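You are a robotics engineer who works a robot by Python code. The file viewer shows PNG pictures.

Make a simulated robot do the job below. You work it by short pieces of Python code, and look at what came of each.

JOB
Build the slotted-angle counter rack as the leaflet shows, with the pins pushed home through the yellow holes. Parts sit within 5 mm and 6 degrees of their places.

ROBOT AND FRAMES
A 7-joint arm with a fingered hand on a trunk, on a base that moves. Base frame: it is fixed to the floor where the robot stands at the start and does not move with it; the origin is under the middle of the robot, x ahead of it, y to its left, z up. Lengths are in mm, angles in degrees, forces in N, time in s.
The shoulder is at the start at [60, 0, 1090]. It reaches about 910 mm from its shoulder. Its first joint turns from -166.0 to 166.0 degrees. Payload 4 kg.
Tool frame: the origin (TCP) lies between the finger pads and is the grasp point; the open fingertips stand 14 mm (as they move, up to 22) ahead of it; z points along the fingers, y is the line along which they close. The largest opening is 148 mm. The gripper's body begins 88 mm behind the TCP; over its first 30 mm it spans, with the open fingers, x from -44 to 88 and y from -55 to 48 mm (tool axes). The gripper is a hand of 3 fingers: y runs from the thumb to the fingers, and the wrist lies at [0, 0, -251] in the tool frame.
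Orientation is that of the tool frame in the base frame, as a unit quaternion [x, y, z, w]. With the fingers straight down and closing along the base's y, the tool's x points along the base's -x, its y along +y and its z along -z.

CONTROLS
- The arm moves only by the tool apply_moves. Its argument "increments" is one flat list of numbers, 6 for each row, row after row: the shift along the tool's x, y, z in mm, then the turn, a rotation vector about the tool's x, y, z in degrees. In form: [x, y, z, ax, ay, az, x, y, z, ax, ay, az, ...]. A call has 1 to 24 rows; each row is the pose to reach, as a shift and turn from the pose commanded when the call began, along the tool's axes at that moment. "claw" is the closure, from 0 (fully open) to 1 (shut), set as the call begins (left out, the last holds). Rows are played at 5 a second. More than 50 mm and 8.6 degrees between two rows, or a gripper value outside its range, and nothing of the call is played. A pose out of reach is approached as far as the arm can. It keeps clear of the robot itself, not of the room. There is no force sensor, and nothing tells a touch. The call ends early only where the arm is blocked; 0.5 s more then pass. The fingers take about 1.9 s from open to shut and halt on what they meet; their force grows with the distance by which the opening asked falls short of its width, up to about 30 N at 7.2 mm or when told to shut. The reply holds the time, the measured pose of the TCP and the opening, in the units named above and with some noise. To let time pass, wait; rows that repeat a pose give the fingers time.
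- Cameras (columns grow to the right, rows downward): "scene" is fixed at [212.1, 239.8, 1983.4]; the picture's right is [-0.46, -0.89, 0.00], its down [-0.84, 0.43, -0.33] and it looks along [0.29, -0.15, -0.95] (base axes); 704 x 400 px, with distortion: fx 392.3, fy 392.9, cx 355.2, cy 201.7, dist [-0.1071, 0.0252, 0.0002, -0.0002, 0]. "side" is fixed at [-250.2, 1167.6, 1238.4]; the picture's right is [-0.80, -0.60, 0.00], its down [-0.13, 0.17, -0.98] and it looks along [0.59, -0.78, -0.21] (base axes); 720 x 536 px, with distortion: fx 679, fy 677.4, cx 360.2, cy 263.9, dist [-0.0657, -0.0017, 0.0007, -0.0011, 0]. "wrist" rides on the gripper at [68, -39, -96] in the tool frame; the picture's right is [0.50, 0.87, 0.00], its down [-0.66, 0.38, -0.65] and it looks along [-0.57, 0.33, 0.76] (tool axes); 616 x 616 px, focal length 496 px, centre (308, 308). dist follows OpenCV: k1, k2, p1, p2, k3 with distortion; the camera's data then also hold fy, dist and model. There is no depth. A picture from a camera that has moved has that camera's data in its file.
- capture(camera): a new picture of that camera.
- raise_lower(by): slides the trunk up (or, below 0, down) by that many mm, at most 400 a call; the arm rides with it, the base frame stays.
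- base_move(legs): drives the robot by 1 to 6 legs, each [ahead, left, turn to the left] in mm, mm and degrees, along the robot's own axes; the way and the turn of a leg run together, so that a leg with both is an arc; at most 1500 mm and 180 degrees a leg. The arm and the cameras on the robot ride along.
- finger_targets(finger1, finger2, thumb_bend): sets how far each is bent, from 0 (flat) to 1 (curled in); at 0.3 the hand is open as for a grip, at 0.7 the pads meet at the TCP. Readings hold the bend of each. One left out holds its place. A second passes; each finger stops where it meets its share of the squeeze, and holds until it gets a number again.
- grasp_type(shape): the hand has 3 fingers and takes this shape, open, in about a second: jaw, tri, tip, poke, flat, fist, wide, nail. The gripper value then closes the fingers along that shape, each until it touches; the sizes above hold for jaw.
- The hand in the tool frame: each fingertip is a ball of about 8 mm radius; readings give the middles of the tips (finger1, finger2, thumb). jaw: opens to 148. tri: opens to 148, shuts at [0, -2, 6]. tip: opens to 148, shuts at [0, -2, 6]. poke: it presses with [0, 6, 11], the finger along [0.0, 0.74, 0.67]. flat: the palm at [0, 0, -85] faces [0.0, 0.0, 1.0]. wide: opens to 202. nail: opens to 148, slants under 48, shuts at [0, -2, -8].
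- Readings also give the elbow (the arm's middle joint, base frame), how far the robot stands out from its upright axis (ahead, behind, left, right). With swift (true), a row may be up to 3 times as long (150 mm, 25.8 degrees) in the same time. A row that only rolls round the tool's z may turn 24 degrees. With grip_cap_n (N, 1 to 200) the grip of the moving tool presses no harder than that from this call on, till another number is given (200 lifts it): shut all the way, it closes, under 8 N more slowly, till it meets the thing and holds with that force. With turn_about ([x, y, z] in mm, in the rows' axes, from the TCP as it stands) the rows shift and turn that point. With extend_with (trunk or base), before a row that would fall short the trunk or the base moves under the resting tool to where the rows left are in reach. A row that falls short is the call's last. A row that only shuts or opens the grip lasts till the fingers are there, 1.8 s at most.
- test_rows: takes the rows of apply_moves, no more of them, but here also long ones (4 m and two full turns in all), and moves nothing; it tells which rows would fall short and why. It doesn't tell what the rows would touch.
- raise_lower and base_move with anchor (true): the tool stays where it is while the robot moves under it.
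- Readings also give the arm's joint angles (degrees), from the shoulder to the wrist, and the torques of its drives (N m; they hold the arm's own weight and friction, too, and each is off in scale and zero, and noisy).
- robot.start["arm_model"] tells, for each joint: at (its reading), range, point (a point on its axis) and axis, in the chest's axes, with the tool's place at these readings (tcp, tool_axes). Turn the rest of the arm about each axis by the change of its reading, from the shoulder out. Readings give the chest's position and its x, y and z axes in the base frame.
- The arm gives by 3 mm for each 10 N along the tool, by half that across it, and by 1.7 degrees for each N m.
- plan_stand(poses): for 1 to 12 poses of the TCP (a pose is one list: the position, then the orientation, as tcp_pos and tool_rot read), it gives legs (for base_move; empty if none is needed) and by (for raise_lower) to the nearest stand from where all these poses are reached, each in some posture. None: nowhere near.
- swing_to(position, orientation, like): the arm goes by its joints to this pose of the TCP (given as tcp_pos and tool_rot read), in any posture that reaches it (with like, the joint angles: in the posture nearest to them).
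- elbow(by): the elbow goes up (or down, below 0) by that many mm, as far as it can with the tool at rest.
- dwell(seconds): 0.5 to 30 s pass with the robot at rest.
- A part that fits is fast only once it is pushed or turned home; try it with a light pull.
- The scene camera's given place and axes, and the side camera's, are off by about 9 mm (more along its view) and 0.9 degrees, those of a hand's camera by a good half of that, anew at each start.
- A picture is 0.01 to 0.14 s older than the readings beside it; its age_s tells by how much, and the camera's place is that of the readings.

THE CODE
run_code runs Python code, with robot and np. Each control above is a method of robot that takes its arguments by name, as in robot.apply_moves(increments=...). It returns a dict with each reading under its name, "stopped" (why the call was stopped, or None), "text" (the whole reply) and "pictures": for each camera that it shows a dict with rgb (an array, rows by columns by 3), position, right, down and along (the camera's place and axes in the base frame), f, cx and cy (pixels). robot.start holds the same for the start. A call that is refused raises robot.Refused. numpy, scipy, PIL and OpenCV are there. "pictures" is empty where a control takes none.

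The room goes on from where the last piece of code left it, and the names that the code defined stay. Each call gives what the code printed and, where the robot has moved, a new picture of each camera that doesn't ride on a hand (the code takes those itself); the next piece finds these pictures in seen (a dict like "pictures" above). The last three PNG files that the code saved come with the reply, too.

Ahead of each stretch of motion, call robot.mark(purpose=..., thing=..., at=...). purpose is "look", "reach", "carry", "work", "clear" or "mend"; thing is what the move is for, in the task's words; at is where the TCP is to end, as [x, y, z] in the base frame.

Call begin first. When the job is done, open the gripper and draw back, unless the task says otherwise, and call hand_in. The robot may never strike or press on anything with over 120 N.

Request:
begin()

```text
The code runs in /workdir/runs/start0.
clock: 0.0
tcp_pos: [234.6, -222.8, 1166.6]
tool_rot: [0.001, 1.0, 0.0, 0.0]
gripper_width: 148.0
shape: jaw
bend: [0.3, 0.3, 0.3]
fingertips: [[70.9, 41.3, 6.2], [-70.5, 41.3, 5.7], [-0.3, -81.6, 5.5]]
joint angles: [16.2, -15.6, -28.1, 111.4, -7.3, 82.6, -132.5]
joint torques: [0.01, -4.63, 1.36, -8.14, -0.07, -0.03, -0.09]
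elbow: [-1.6, -0.4, 1422.1]
trunk travel left (down, up): [-525.0, 65.0]
robot x, y, heading: [-2.0, 2.1, -0.0]
stands out: [317.0, 285.0, 325.0, 314.0]
chest position: [-0.2, -1.2, 1088.8]
chest axes: [[1.0, 0.0, 0.0], [0.0, 1.0, 0.0], [0.0, 0.0, 1.0]]
at 0 s; pictures: scene, side
```

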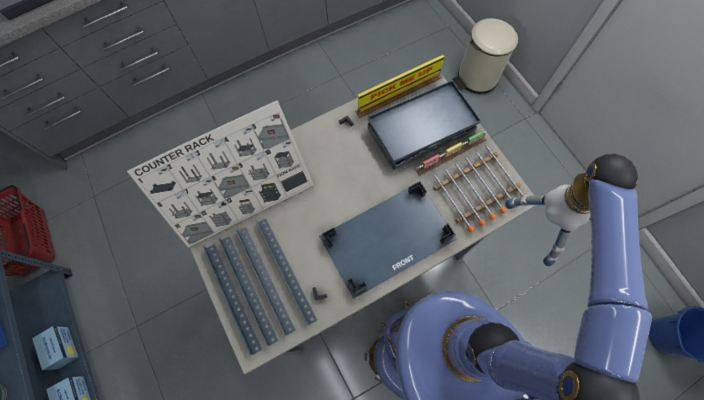

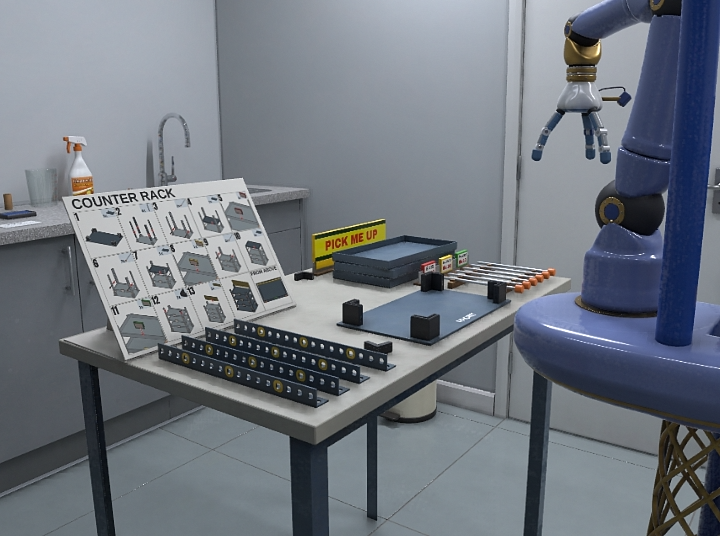

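```python
from PIL import Image
import cv2, json
print(robot.start.keys())
for k,v in robot.start.items():
    if k not in ('pictures','text'): print(k, v)
for c,p in robot.start['pictures'].items():
    print(c, {k:v for k,v in p.items() if k!='rgb'})
def crop(img, box, s, name):
    im = Image.fromarray(img).crop(box)
    im = im.resize((int(im.width*s), int(im.height*s)), Image.LANCZOS); im.save(name)
P=robot.start['pictures']
crop(P['scene']['rgb'],(110,80,330,260),5,'a.png')
crop(P['side']['rgb'],(50,165,310,370),5,'b.png')
crop(P['scene']['rgb'],(300,40,560,320),4,'c.png')
```

```text
dict_keys(['stopped', 'text', 'clock', 'tcp_pos', 'tool_rot', 'gripper_width', 'shape', 'bend', 'fingertips', 'joint angles', 'joint torques', 'elbow', 'trunk travel left (down, up)', 'robot x, y, heading', 'stands out', 'chest position', 'chest axes', 'pictures', 'arm_model'])
stopped None
clock 0.0
tcp_pos [234.6, -222.8, 1166.6]
tool_rot [0.001, 1.0, 0.0, 0.0]
gripper_width 148.0
shape jaw
bend [0.3, 0.3, 0.3]
fingertips [[70.9, 41.3, 6.2], [-70.5, 41.3, 5.7], [-0.3, -81.6, 5.5]]
joint angles [16.2, -15.6, -28.1, 111.4, -7.3, 82.6, -132.5]
joint torques [0.01, -4.63, 1.36, -8.14, -0.07, -0.03, -0.09]
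elbow [-1.6, -0.4, 1422.1]
trunk travel left (down, up) [-525.0, 65.0]
robot x, y, heading [-2.0, 2.1, -0.0]
stands out [317.0, 285.0, 325.0, 314.0]
chest position [-0.2, -1.2, 1088.8]
chest axes [[1.0, 0.0, 0.0], [0.0, 1.0, 0.0], [0.0, 0.0, 1.0]]
arm_model {'at': [16.21, -15.63, -28.1, 111.36, -7.35, 82.56, -132.47], 'range': [[-164.0, 164.0], [-84.0, 118.0], [-147.0, 147.0], [2.0, 147.0], [-164.0, 164.0], [-115.0, 115.0], [-172.0, 172.0]], 'point': [[60.0, 0.0, -161.7], [60.0, 0.0, 0.2], [33.9, 7.6, 97.4], [-2.0, 0.1, 333.0], [74.0, -75.8, 355.5], [234.8, -223.0, 327.0], [234.8, -223.0, 257.0]], 'axis': [[0.0, 0.0, -1.0], [0.2792, 0.9602, 0.0], [-0.2587, 0.0752, 0.963], [0.6819, 0.7204, 0.1269], [0.7314, -0.6695, -0.1295], [0.6752, 0.7376, 0.0001], [0.0, 0.0001, -1.0]], 'slides': [False, False, False, False, False, False, False], 'tcp': [234.8, -223.0, 76.4], 'tool_axes': [[-1.0, -0.0001, 0.0], [-0.0001, 1.0, 0.0001], [0.0, 0.0001, -1.0]]}
scene {'position': array([ 212.1,  239.8, 1983.4]), 'right': array([-0.4553, -0.8903,  0.    ]), 'down': array([-0.8417,  0.4304, -0.3261]), 'along': array([ 0.2903, -0.1485, -0.9454]), 'f': 392.3, 'cx': 355.2, 'cy': 201.7, 'fy': 392.9, 'dist': array([-0.1071,  0.0252,  0.0002, -0.0002,  0.    ]), 'model': 'radial', 'age_s': 0.099}
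wrist {'position': array([ 165.4, -262.3, 1263.4]), 'right': array([-4.991e-01,  8.666e-01, -4.000e-04]), 'down': array([0.6553, 0.3777, 0.6541]), 'along': array([ 0.567 ,  0.3262, -0.7564]), 'f': 495.5, 'cx': 308.0, 'cy': 308.0, 'age_s': 0.132}
side {'position': array([-250.2, 1167.6, 1238.4]), 'right': array([-0.8005, -0.5994,  0.    ]), 'down': array([-0.1287,  0.1719, -0.9767]), 'along': array([ 0.5854, -0.7818, -0.2147]), 'f': 679.0, 'cx': 360.2, 'cy': 263.9, 'fy': 677.4, 'dist': array([-0.0657, -0.0017,  0.0007, -0.0011,  0.    ]), 'model': 'radial', 'age_s': 0.125}
at 0 s; pictures: a.png, b.png, c.png
```

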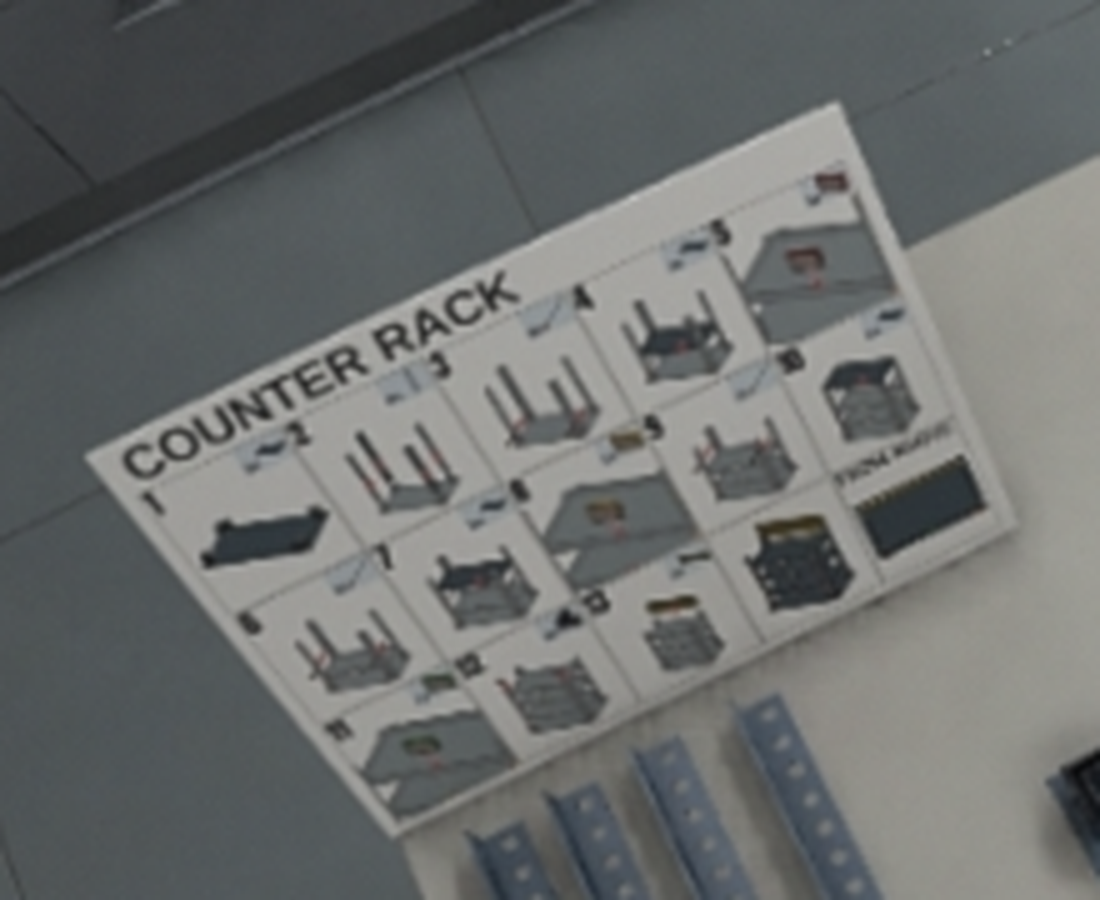

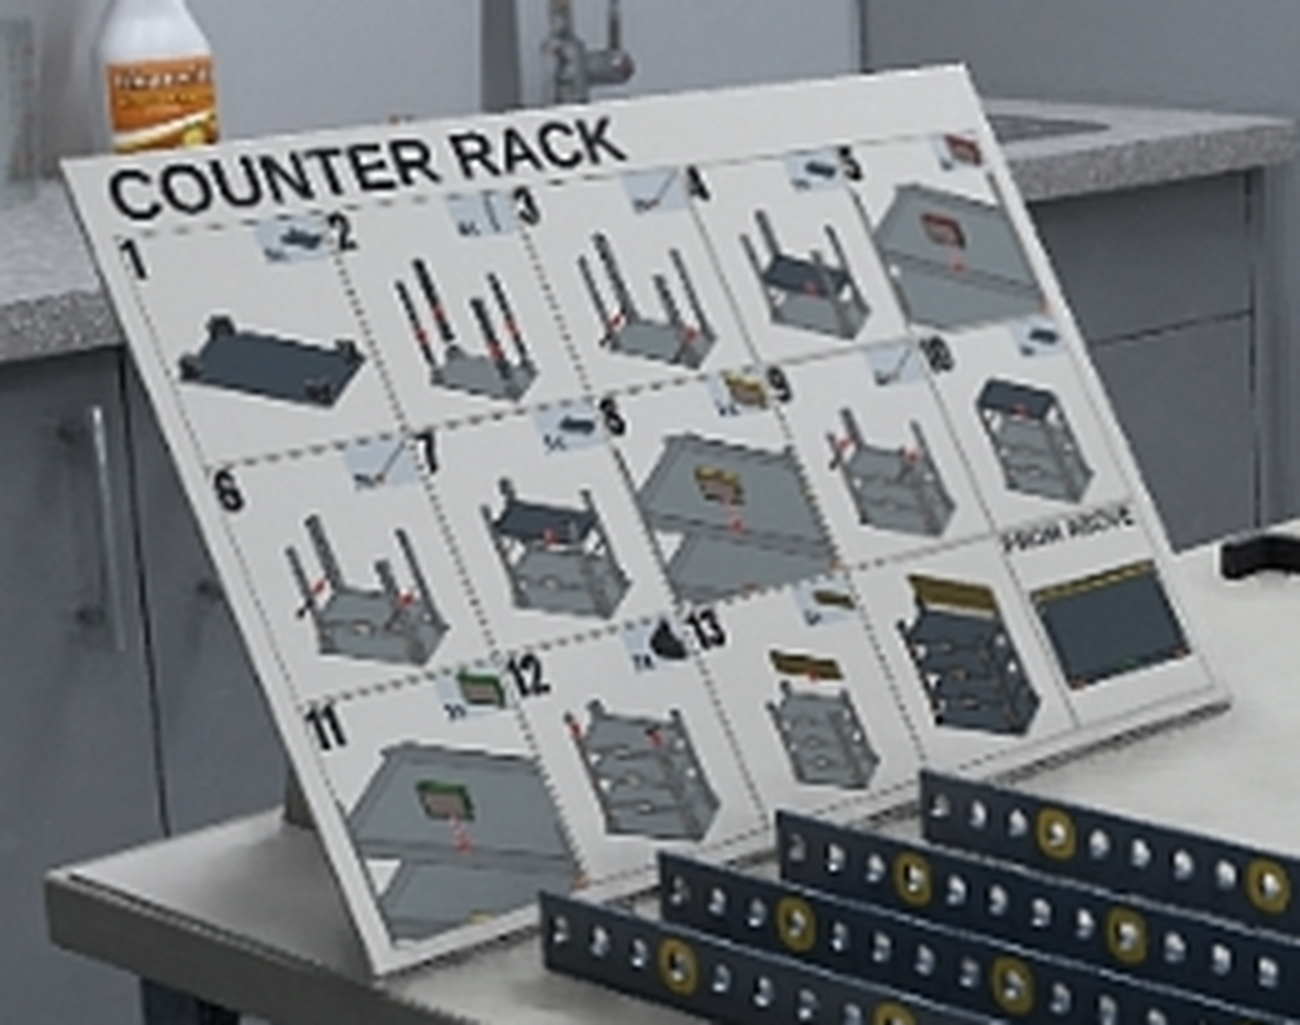

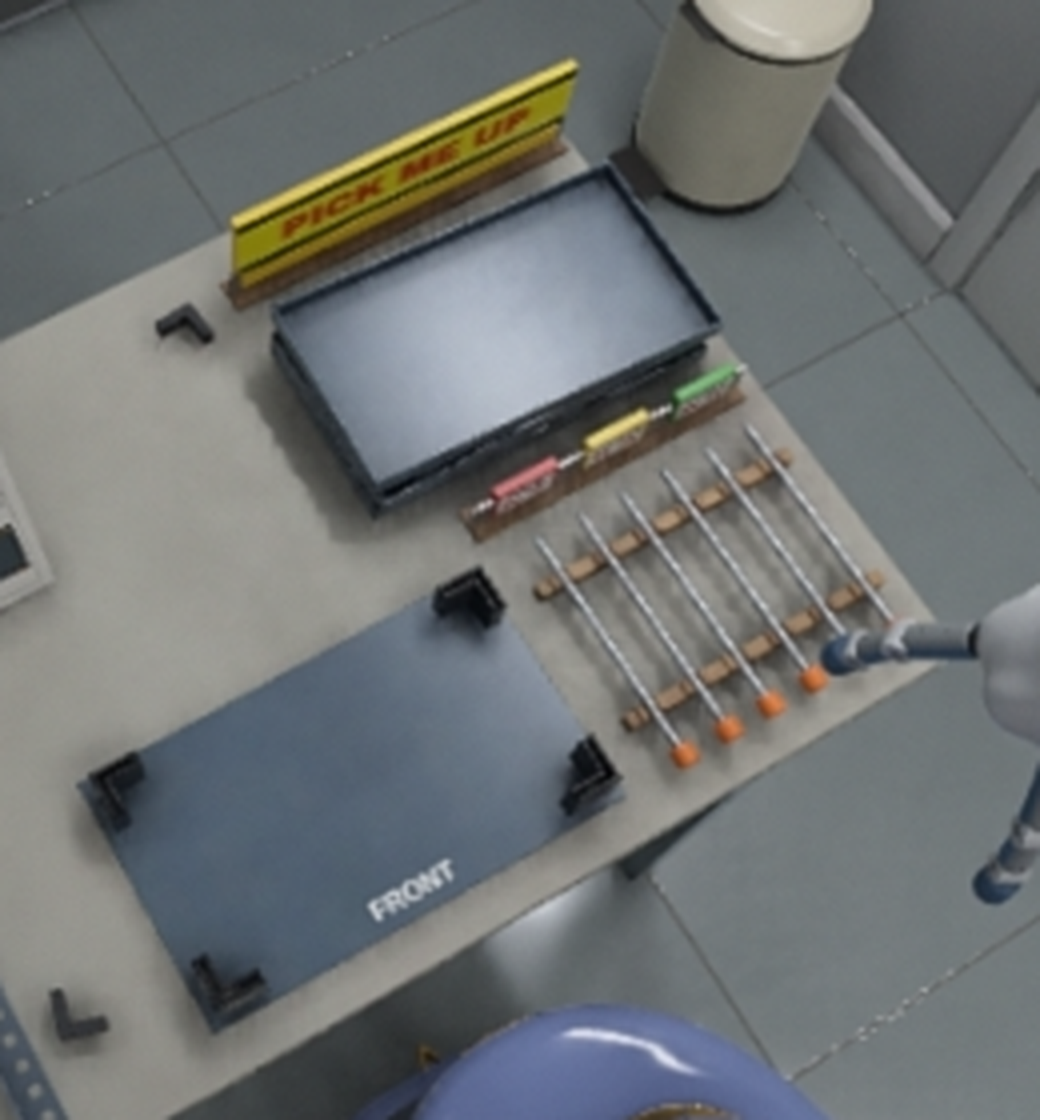

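```python
def avg(cam,n=8):
    ims=[];p=None
    for i in range(n):
        r=robot.capture(camera=cam); p=r['pictures'][cam]; ims.append(p['rgb'].astype(np.float32))
    q=dict(p); q['rgb']=np.clip(np.mean(ims,0),0,255).astype(np.uint8); q['f32']=np.mean(ims,0)
    return q
S0=avg('scene',12); D0=avg('side',12); W0=avg('wrist',4)
Image.fromarray(W0['rgb']).resize((1232,1232),Image.LANCZOS).save('a.png')
crop(D0['rgb'],(140,290,420,430),5,'b.png')
crop(D0['rgb'],(280,205,580,355),5,'c.png')
print(robot.capture(camera='side')['text'])
```

```text
taken
at 0 s; pictures: a.png, b.png, c.png
```

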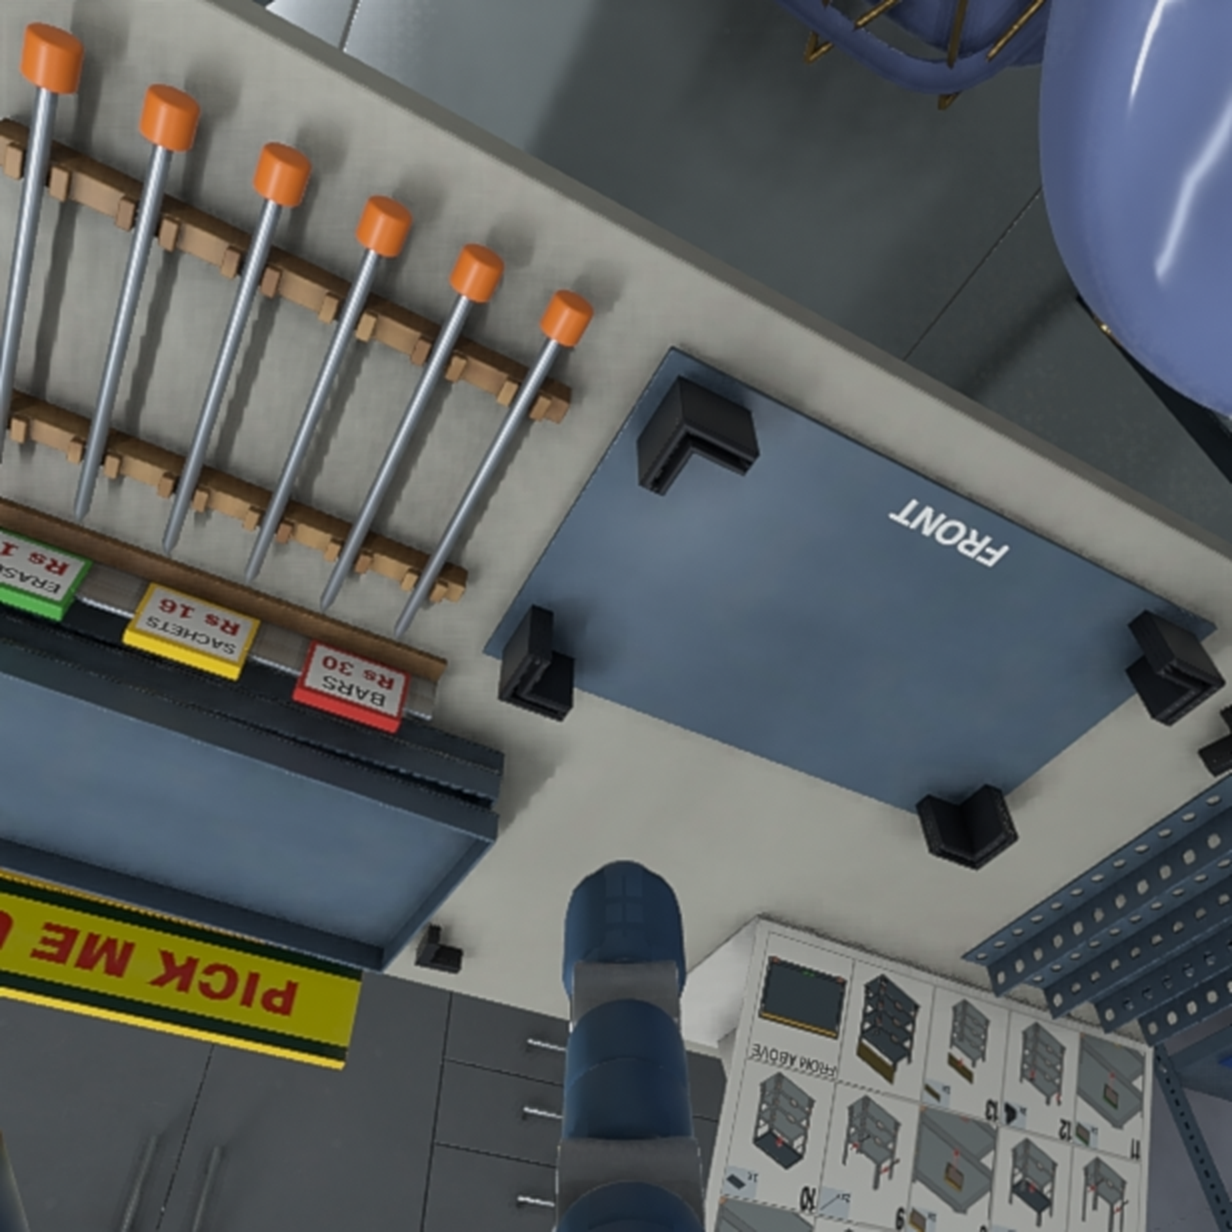

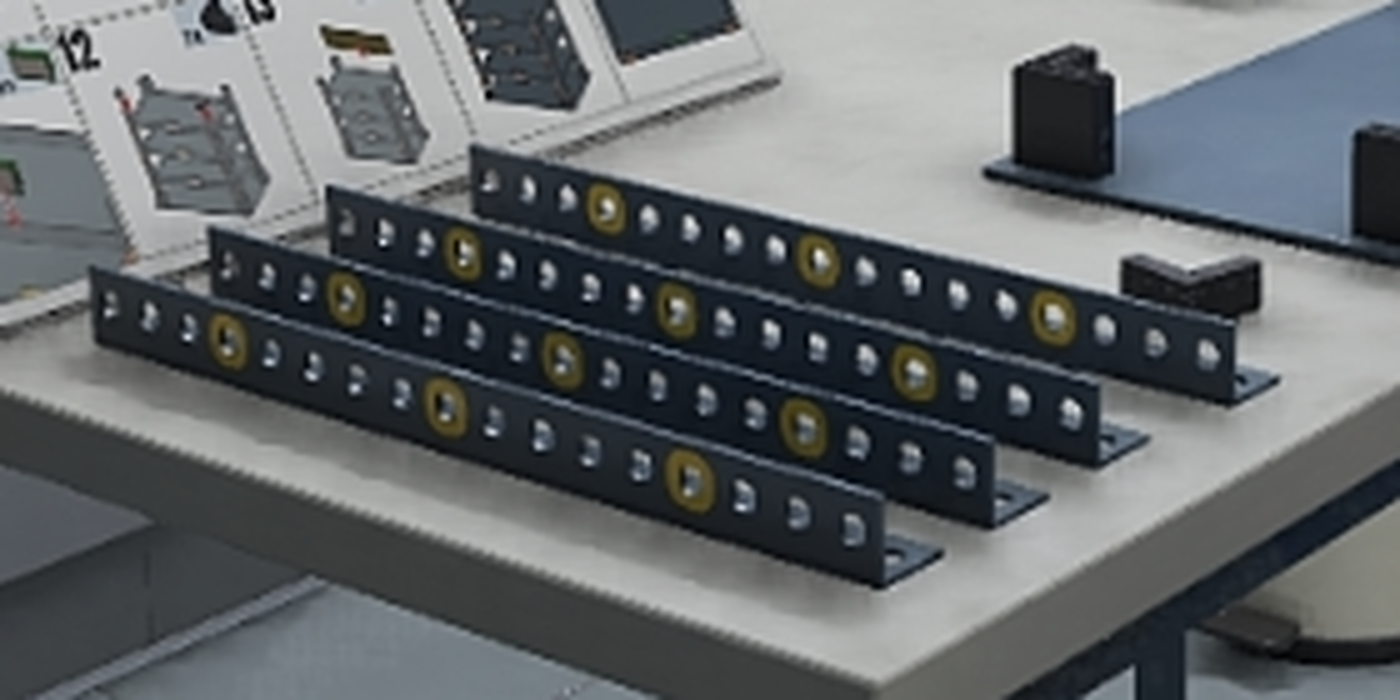

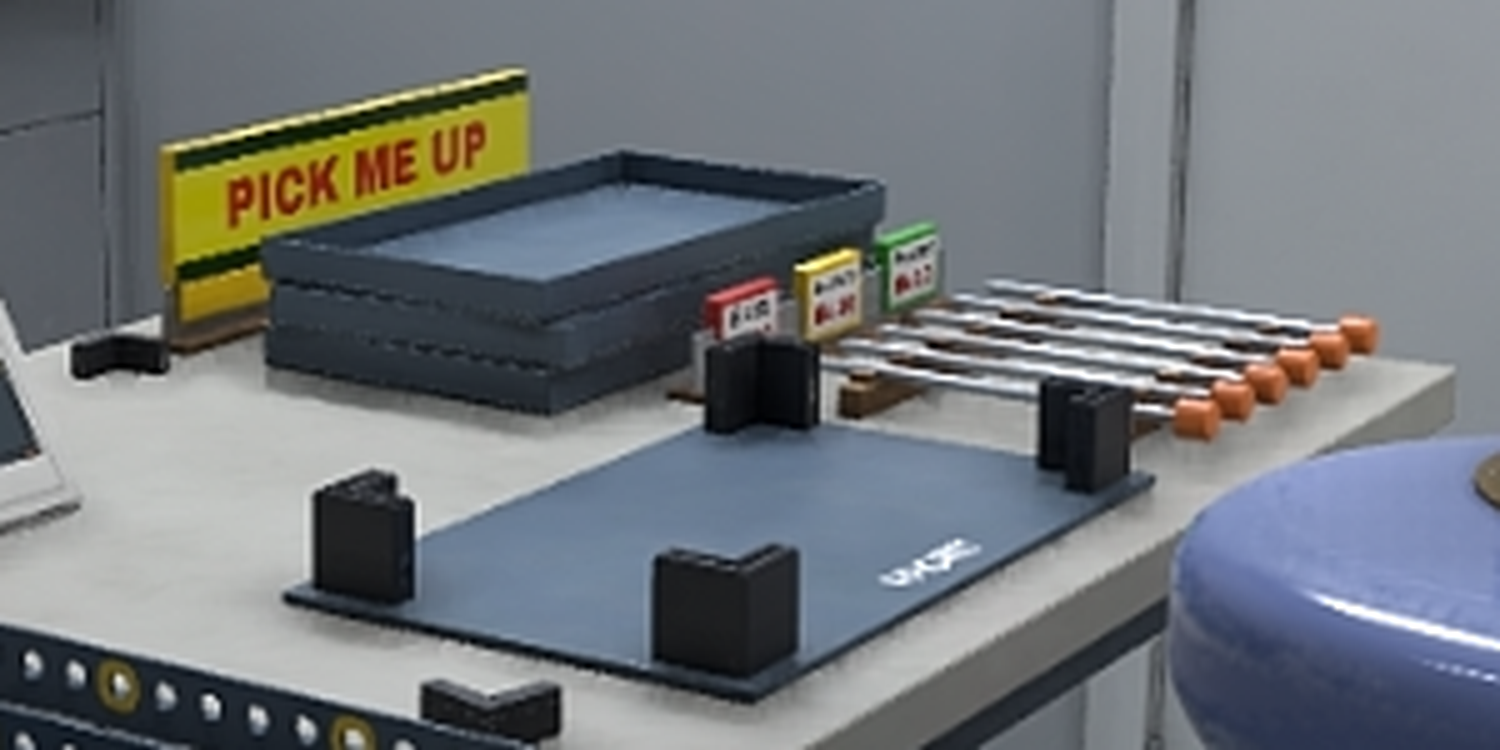

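```python
from scipy.spatial.transform import Rotation as Rot
from scipy.optimize import least_squares
from PIL import ImageDraw
np.set_printoptions(precision=2,suppress=True,linewidth=160)
def camR(c): return np.array([c['right'],c['down'],c['along']],float)
def proj(c,X):
    X=np.atleast_2d(np.array(X,float)); q=(X-np.array(c['position']))@camR(c).T
    x=q[:,0]/q[:,2]; y=q[:,1]/q[:,2]
    d=c.get('dist',None)
    if d is not None:
        r2=x*x+y*y; k=1+d[0]*r2+d[1]*r2**2+d[4]*r2**3
        x,y=x*k+2*d[2]*x*y+d[3]*(r2+2*x*x), y*k+d[2]*(r2+2*y*y)+2*d[3]*x*y
    return np.c_[c['f']*x+c['cx'],c.get('fy',c['f'])*y+c['cy']]
def ray(c,uv):
    x=(uv[0]-c['cx'])/c['f']; y=(uv[1]-c['cy'])/c.get('fy',c['f'])
    d=c.get('dist',None)
    if d is not None:
        x0,y0=x,y
        for i in range(20):
            r2=x*x+y*y; k=1+d[0]*r2+d[1]*r2**2+d[4]*r2**3
            x,y=(x0-2*d[2]*x*y-d[3]*(r2+2*x*x))/k,(y0-d[2]*(r2+2*y*y)-2*d[3]*x*y)/k
    v=np.array([x,y,1.])@camR(c); return np.array(c['position'],float),v/np.linalg.norm(v)
def onplane(c,uv,val,ax=2):
    o,v=ray(c,uv); return o+v*(val-o[ax])/v[ax]
def tri(obs):
    A=np.zeros((3,3));b=np.zeros(3)
    for c,uv in obs:
        o,v=ray(c,uv); M=np.eye(3)-np.outer(v,v); A+=M; b+=M@o
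    X=np.linalg.solve(A,b)
    return X,[np.round(proj(c,X)[0]-uv,1) for c,uv in obs]
def zoom(c,box,s,name=None,grid=10,pts=None,lines=None,gamma=1.0,gain=1.0):
    # continuous coords: pixel i covers [i,i+1]
    img=c['f32'] if 'f32' in c else c['rgb'].astype(np.float32)
    img=np.clip(255*(gain*img/255.)**gamma,0,255).astype(np.uint8)
    im=Image.fromarray(img).crop(box); im=im.resize((int(im.width*s),int(im.height*s)),Image.BICUBIC)
    d=ImageDraw.Draw(im)
    if grid:
        for u in range(-(-box[0]//grid)*grid,box[2],grid):
            d.line([((u-box[0])*s,0),((u-box[0])*s,8)],fill=(255,255,0)); d.text(((u-box[0])*s+2,8),str(u),fill=(255,255,0))
        for v in range(-(-box[1]//grid)*grid,box[3],grid):
            d.line([(0,(v-box[1])*s),(8,(v-box[1])*s)],fill=(255,255,0)); d.text((10,(v-box[1])*s-4),str(v),fill=(255,255,0))
    if pts is not None:
        for u,v in proj(c,pts):
            x=(u-box[0])*s;y=(v-box[1])*s; d.line([(x-4,y),(x+4,y)],fill=(255,0,255)); d.line([(x,y-4),(x,y+4)],fill=(255,0,255))
    if lines is not None:
        for L in lines:
            uv=(proj(c,L)-box[:2])*s; d.line([tuple(p) for p in uv],fill=(0,255,0))
    if name: im.save(name)
    return im
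zoom(S0,(300,160,480,310),7,'a.png',gamma=0.7)
zoom(S0,(190,200,350,380),7,'b.png',gamma=0.7)
zoom(W0,(230,160,616,450),3.5,'c.png',gamma=0.6,grid=20)
```

```text
at 0 s; pictures: a.png, b.png, c.png
```

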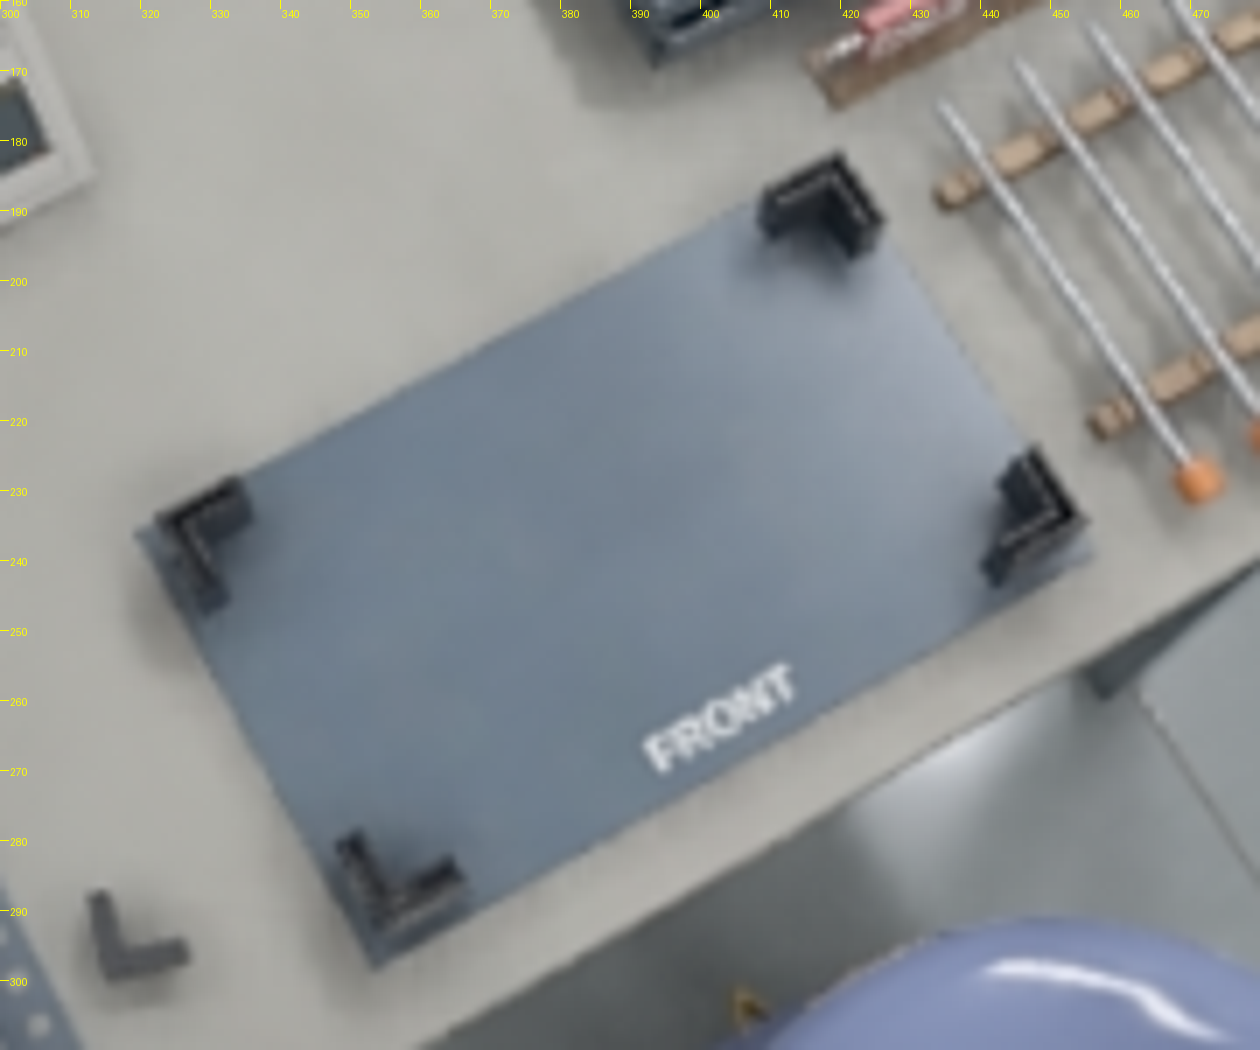

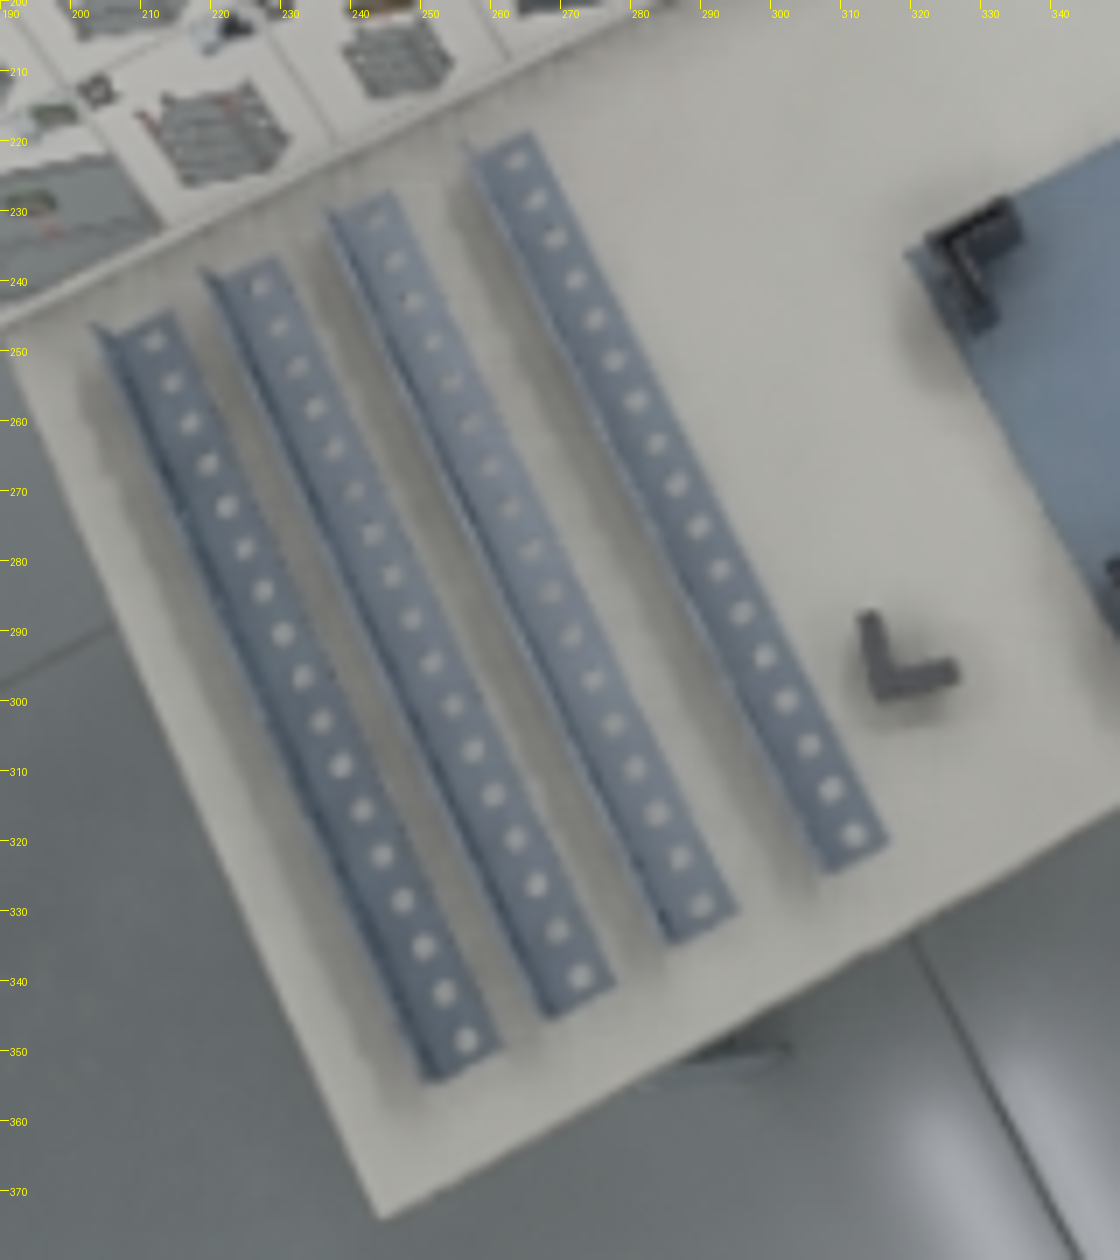

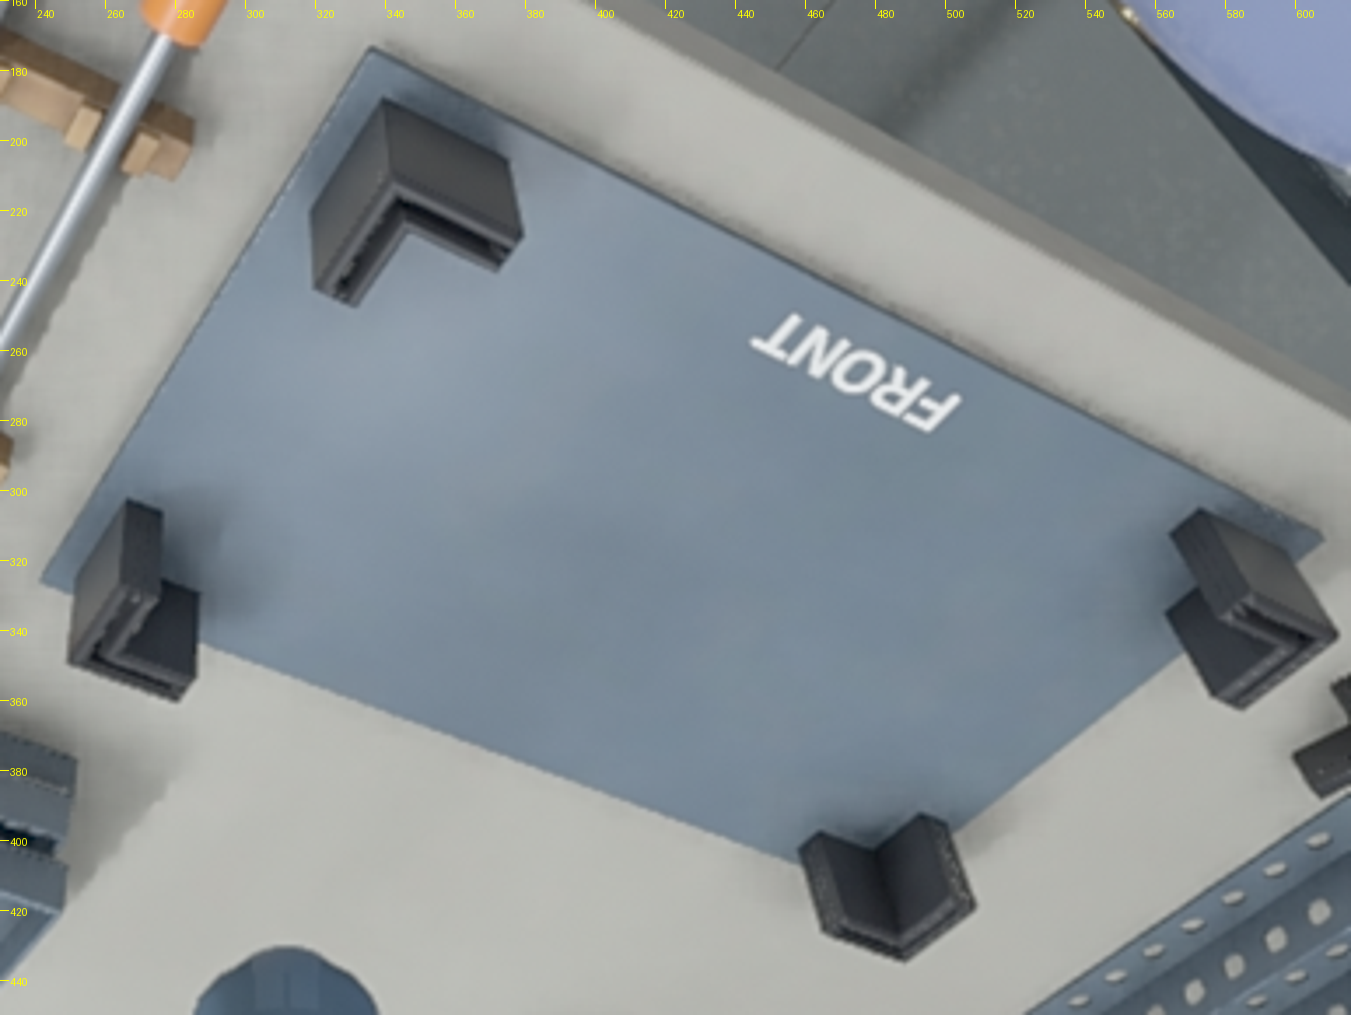

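```python
obs={
'pFR':[(S0,(456.3,239.8)),(W0,(336,173)),(D0,(511,300.2))],
'pFL':[(S0,(353.4,298.3)),(W0,(608,313.5)),(D0,(430.4,343.4))],
'pBL':[(S0,(319.2,236.2)),(D0,(336.6,323.8))],
'sFR':[(S0,(455.3,234.2)),(W0,(341.5,211.5)),(D0,(506,282.6))],
'sBR':[(S0,(420,181.5)),(W0,(249,349.3))],
'sBL':[(S0,(322,233.3)),(W0,(488.6,434.5)),(D0,(342.8,303.4))],
'pin1':[(S0,(471.3,228.5)),(W0,(283,159.5)),(D0,(519.4,288.6))],
'tabFL':[(S0,(244.3,374.2)),(D0,(315.5,427.6))],
'post1near':[(S0,(316.9,320.2)),(D0,(396,365.6))],
'post4near':[(S0,(261.8,349.6)),(D0,(328.8,400.2))],
'signTL':[(S0,(358,94.5)),(D0,(313.5,234.4)),(W0,(172,533))],
'trayFL':[(S0,(395.3,162)),(D0,(389,261.4)),(W0,(248,419))],
}
for k,o in obs.items():
    X,e=tri(o); print(k,X,e)
zoom(D0,(480,0,720,420),3,'a.png',grid=20)
zoom(W0,(340,440,616,616),5,'b.png',grid=20,gamma=0.8)
zoom(S0,(330,40,540,240),6,'c.png',gamma=0.7)
```

```text
pFR [ 322.1  -145.17  854.17] [array([-2.6, -1. ]), array([-1.4, -2. ]), array([ 3.1, -0.8])]
pFL [312.22 202.54 854.52] [array([-2.6, -1.7]), array([ 0.2, -1.6]), array([ 4.3, -0.2])]
pBL [516.51 209.3  851.67] [array([-1.5, -0.9]), array([2.7, 0.5])]
sFR [ 332.87 -136.11  894.53] [array([-2.9, -0.6]), array([-2.6, -3.6]), array([ 2.6, -1.4])]
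sBR [ 513.35 -131.23  903.55] [array([ 0.1, -0.4]), array([ 1. , -0.5])]
sBL [510.05 199.81 892.45] [array([-1.7, -1. ]), array([ 0.1, -1.8]), array([ 2.2, -0.4])]
pin1 [ 327.78 -196.14  869.58] [array([-2.9, -0.4]), array([-3.4, -3.4]), array([ 2.4, -1.3])]
tabFL [263.26 561.81 849.5 ] [array([-2.8, -1.6]), array([6.9, 1.3])]
post1near [304.01 320.32 850.54] [array([-2.3, -1.5]), array([4.9, 0.6])]
post4near [300.48 491.16 852.44] [array([-2.5, -1.4]), array([5.7, 1. ])]
signTL [836.54 -88.85 952.32] [array([-0.1,  0.2]), array([-0.5, -1.3]), array([ 0. , -2.6])]
trayFL [603.49 -89.17 913.23] [array([-1.9, -1. ]), array([ 1.8, -1.1]), array([ 0.4, -3.7])]
at 0 s; pictures: a.png, b.png, c.png
```

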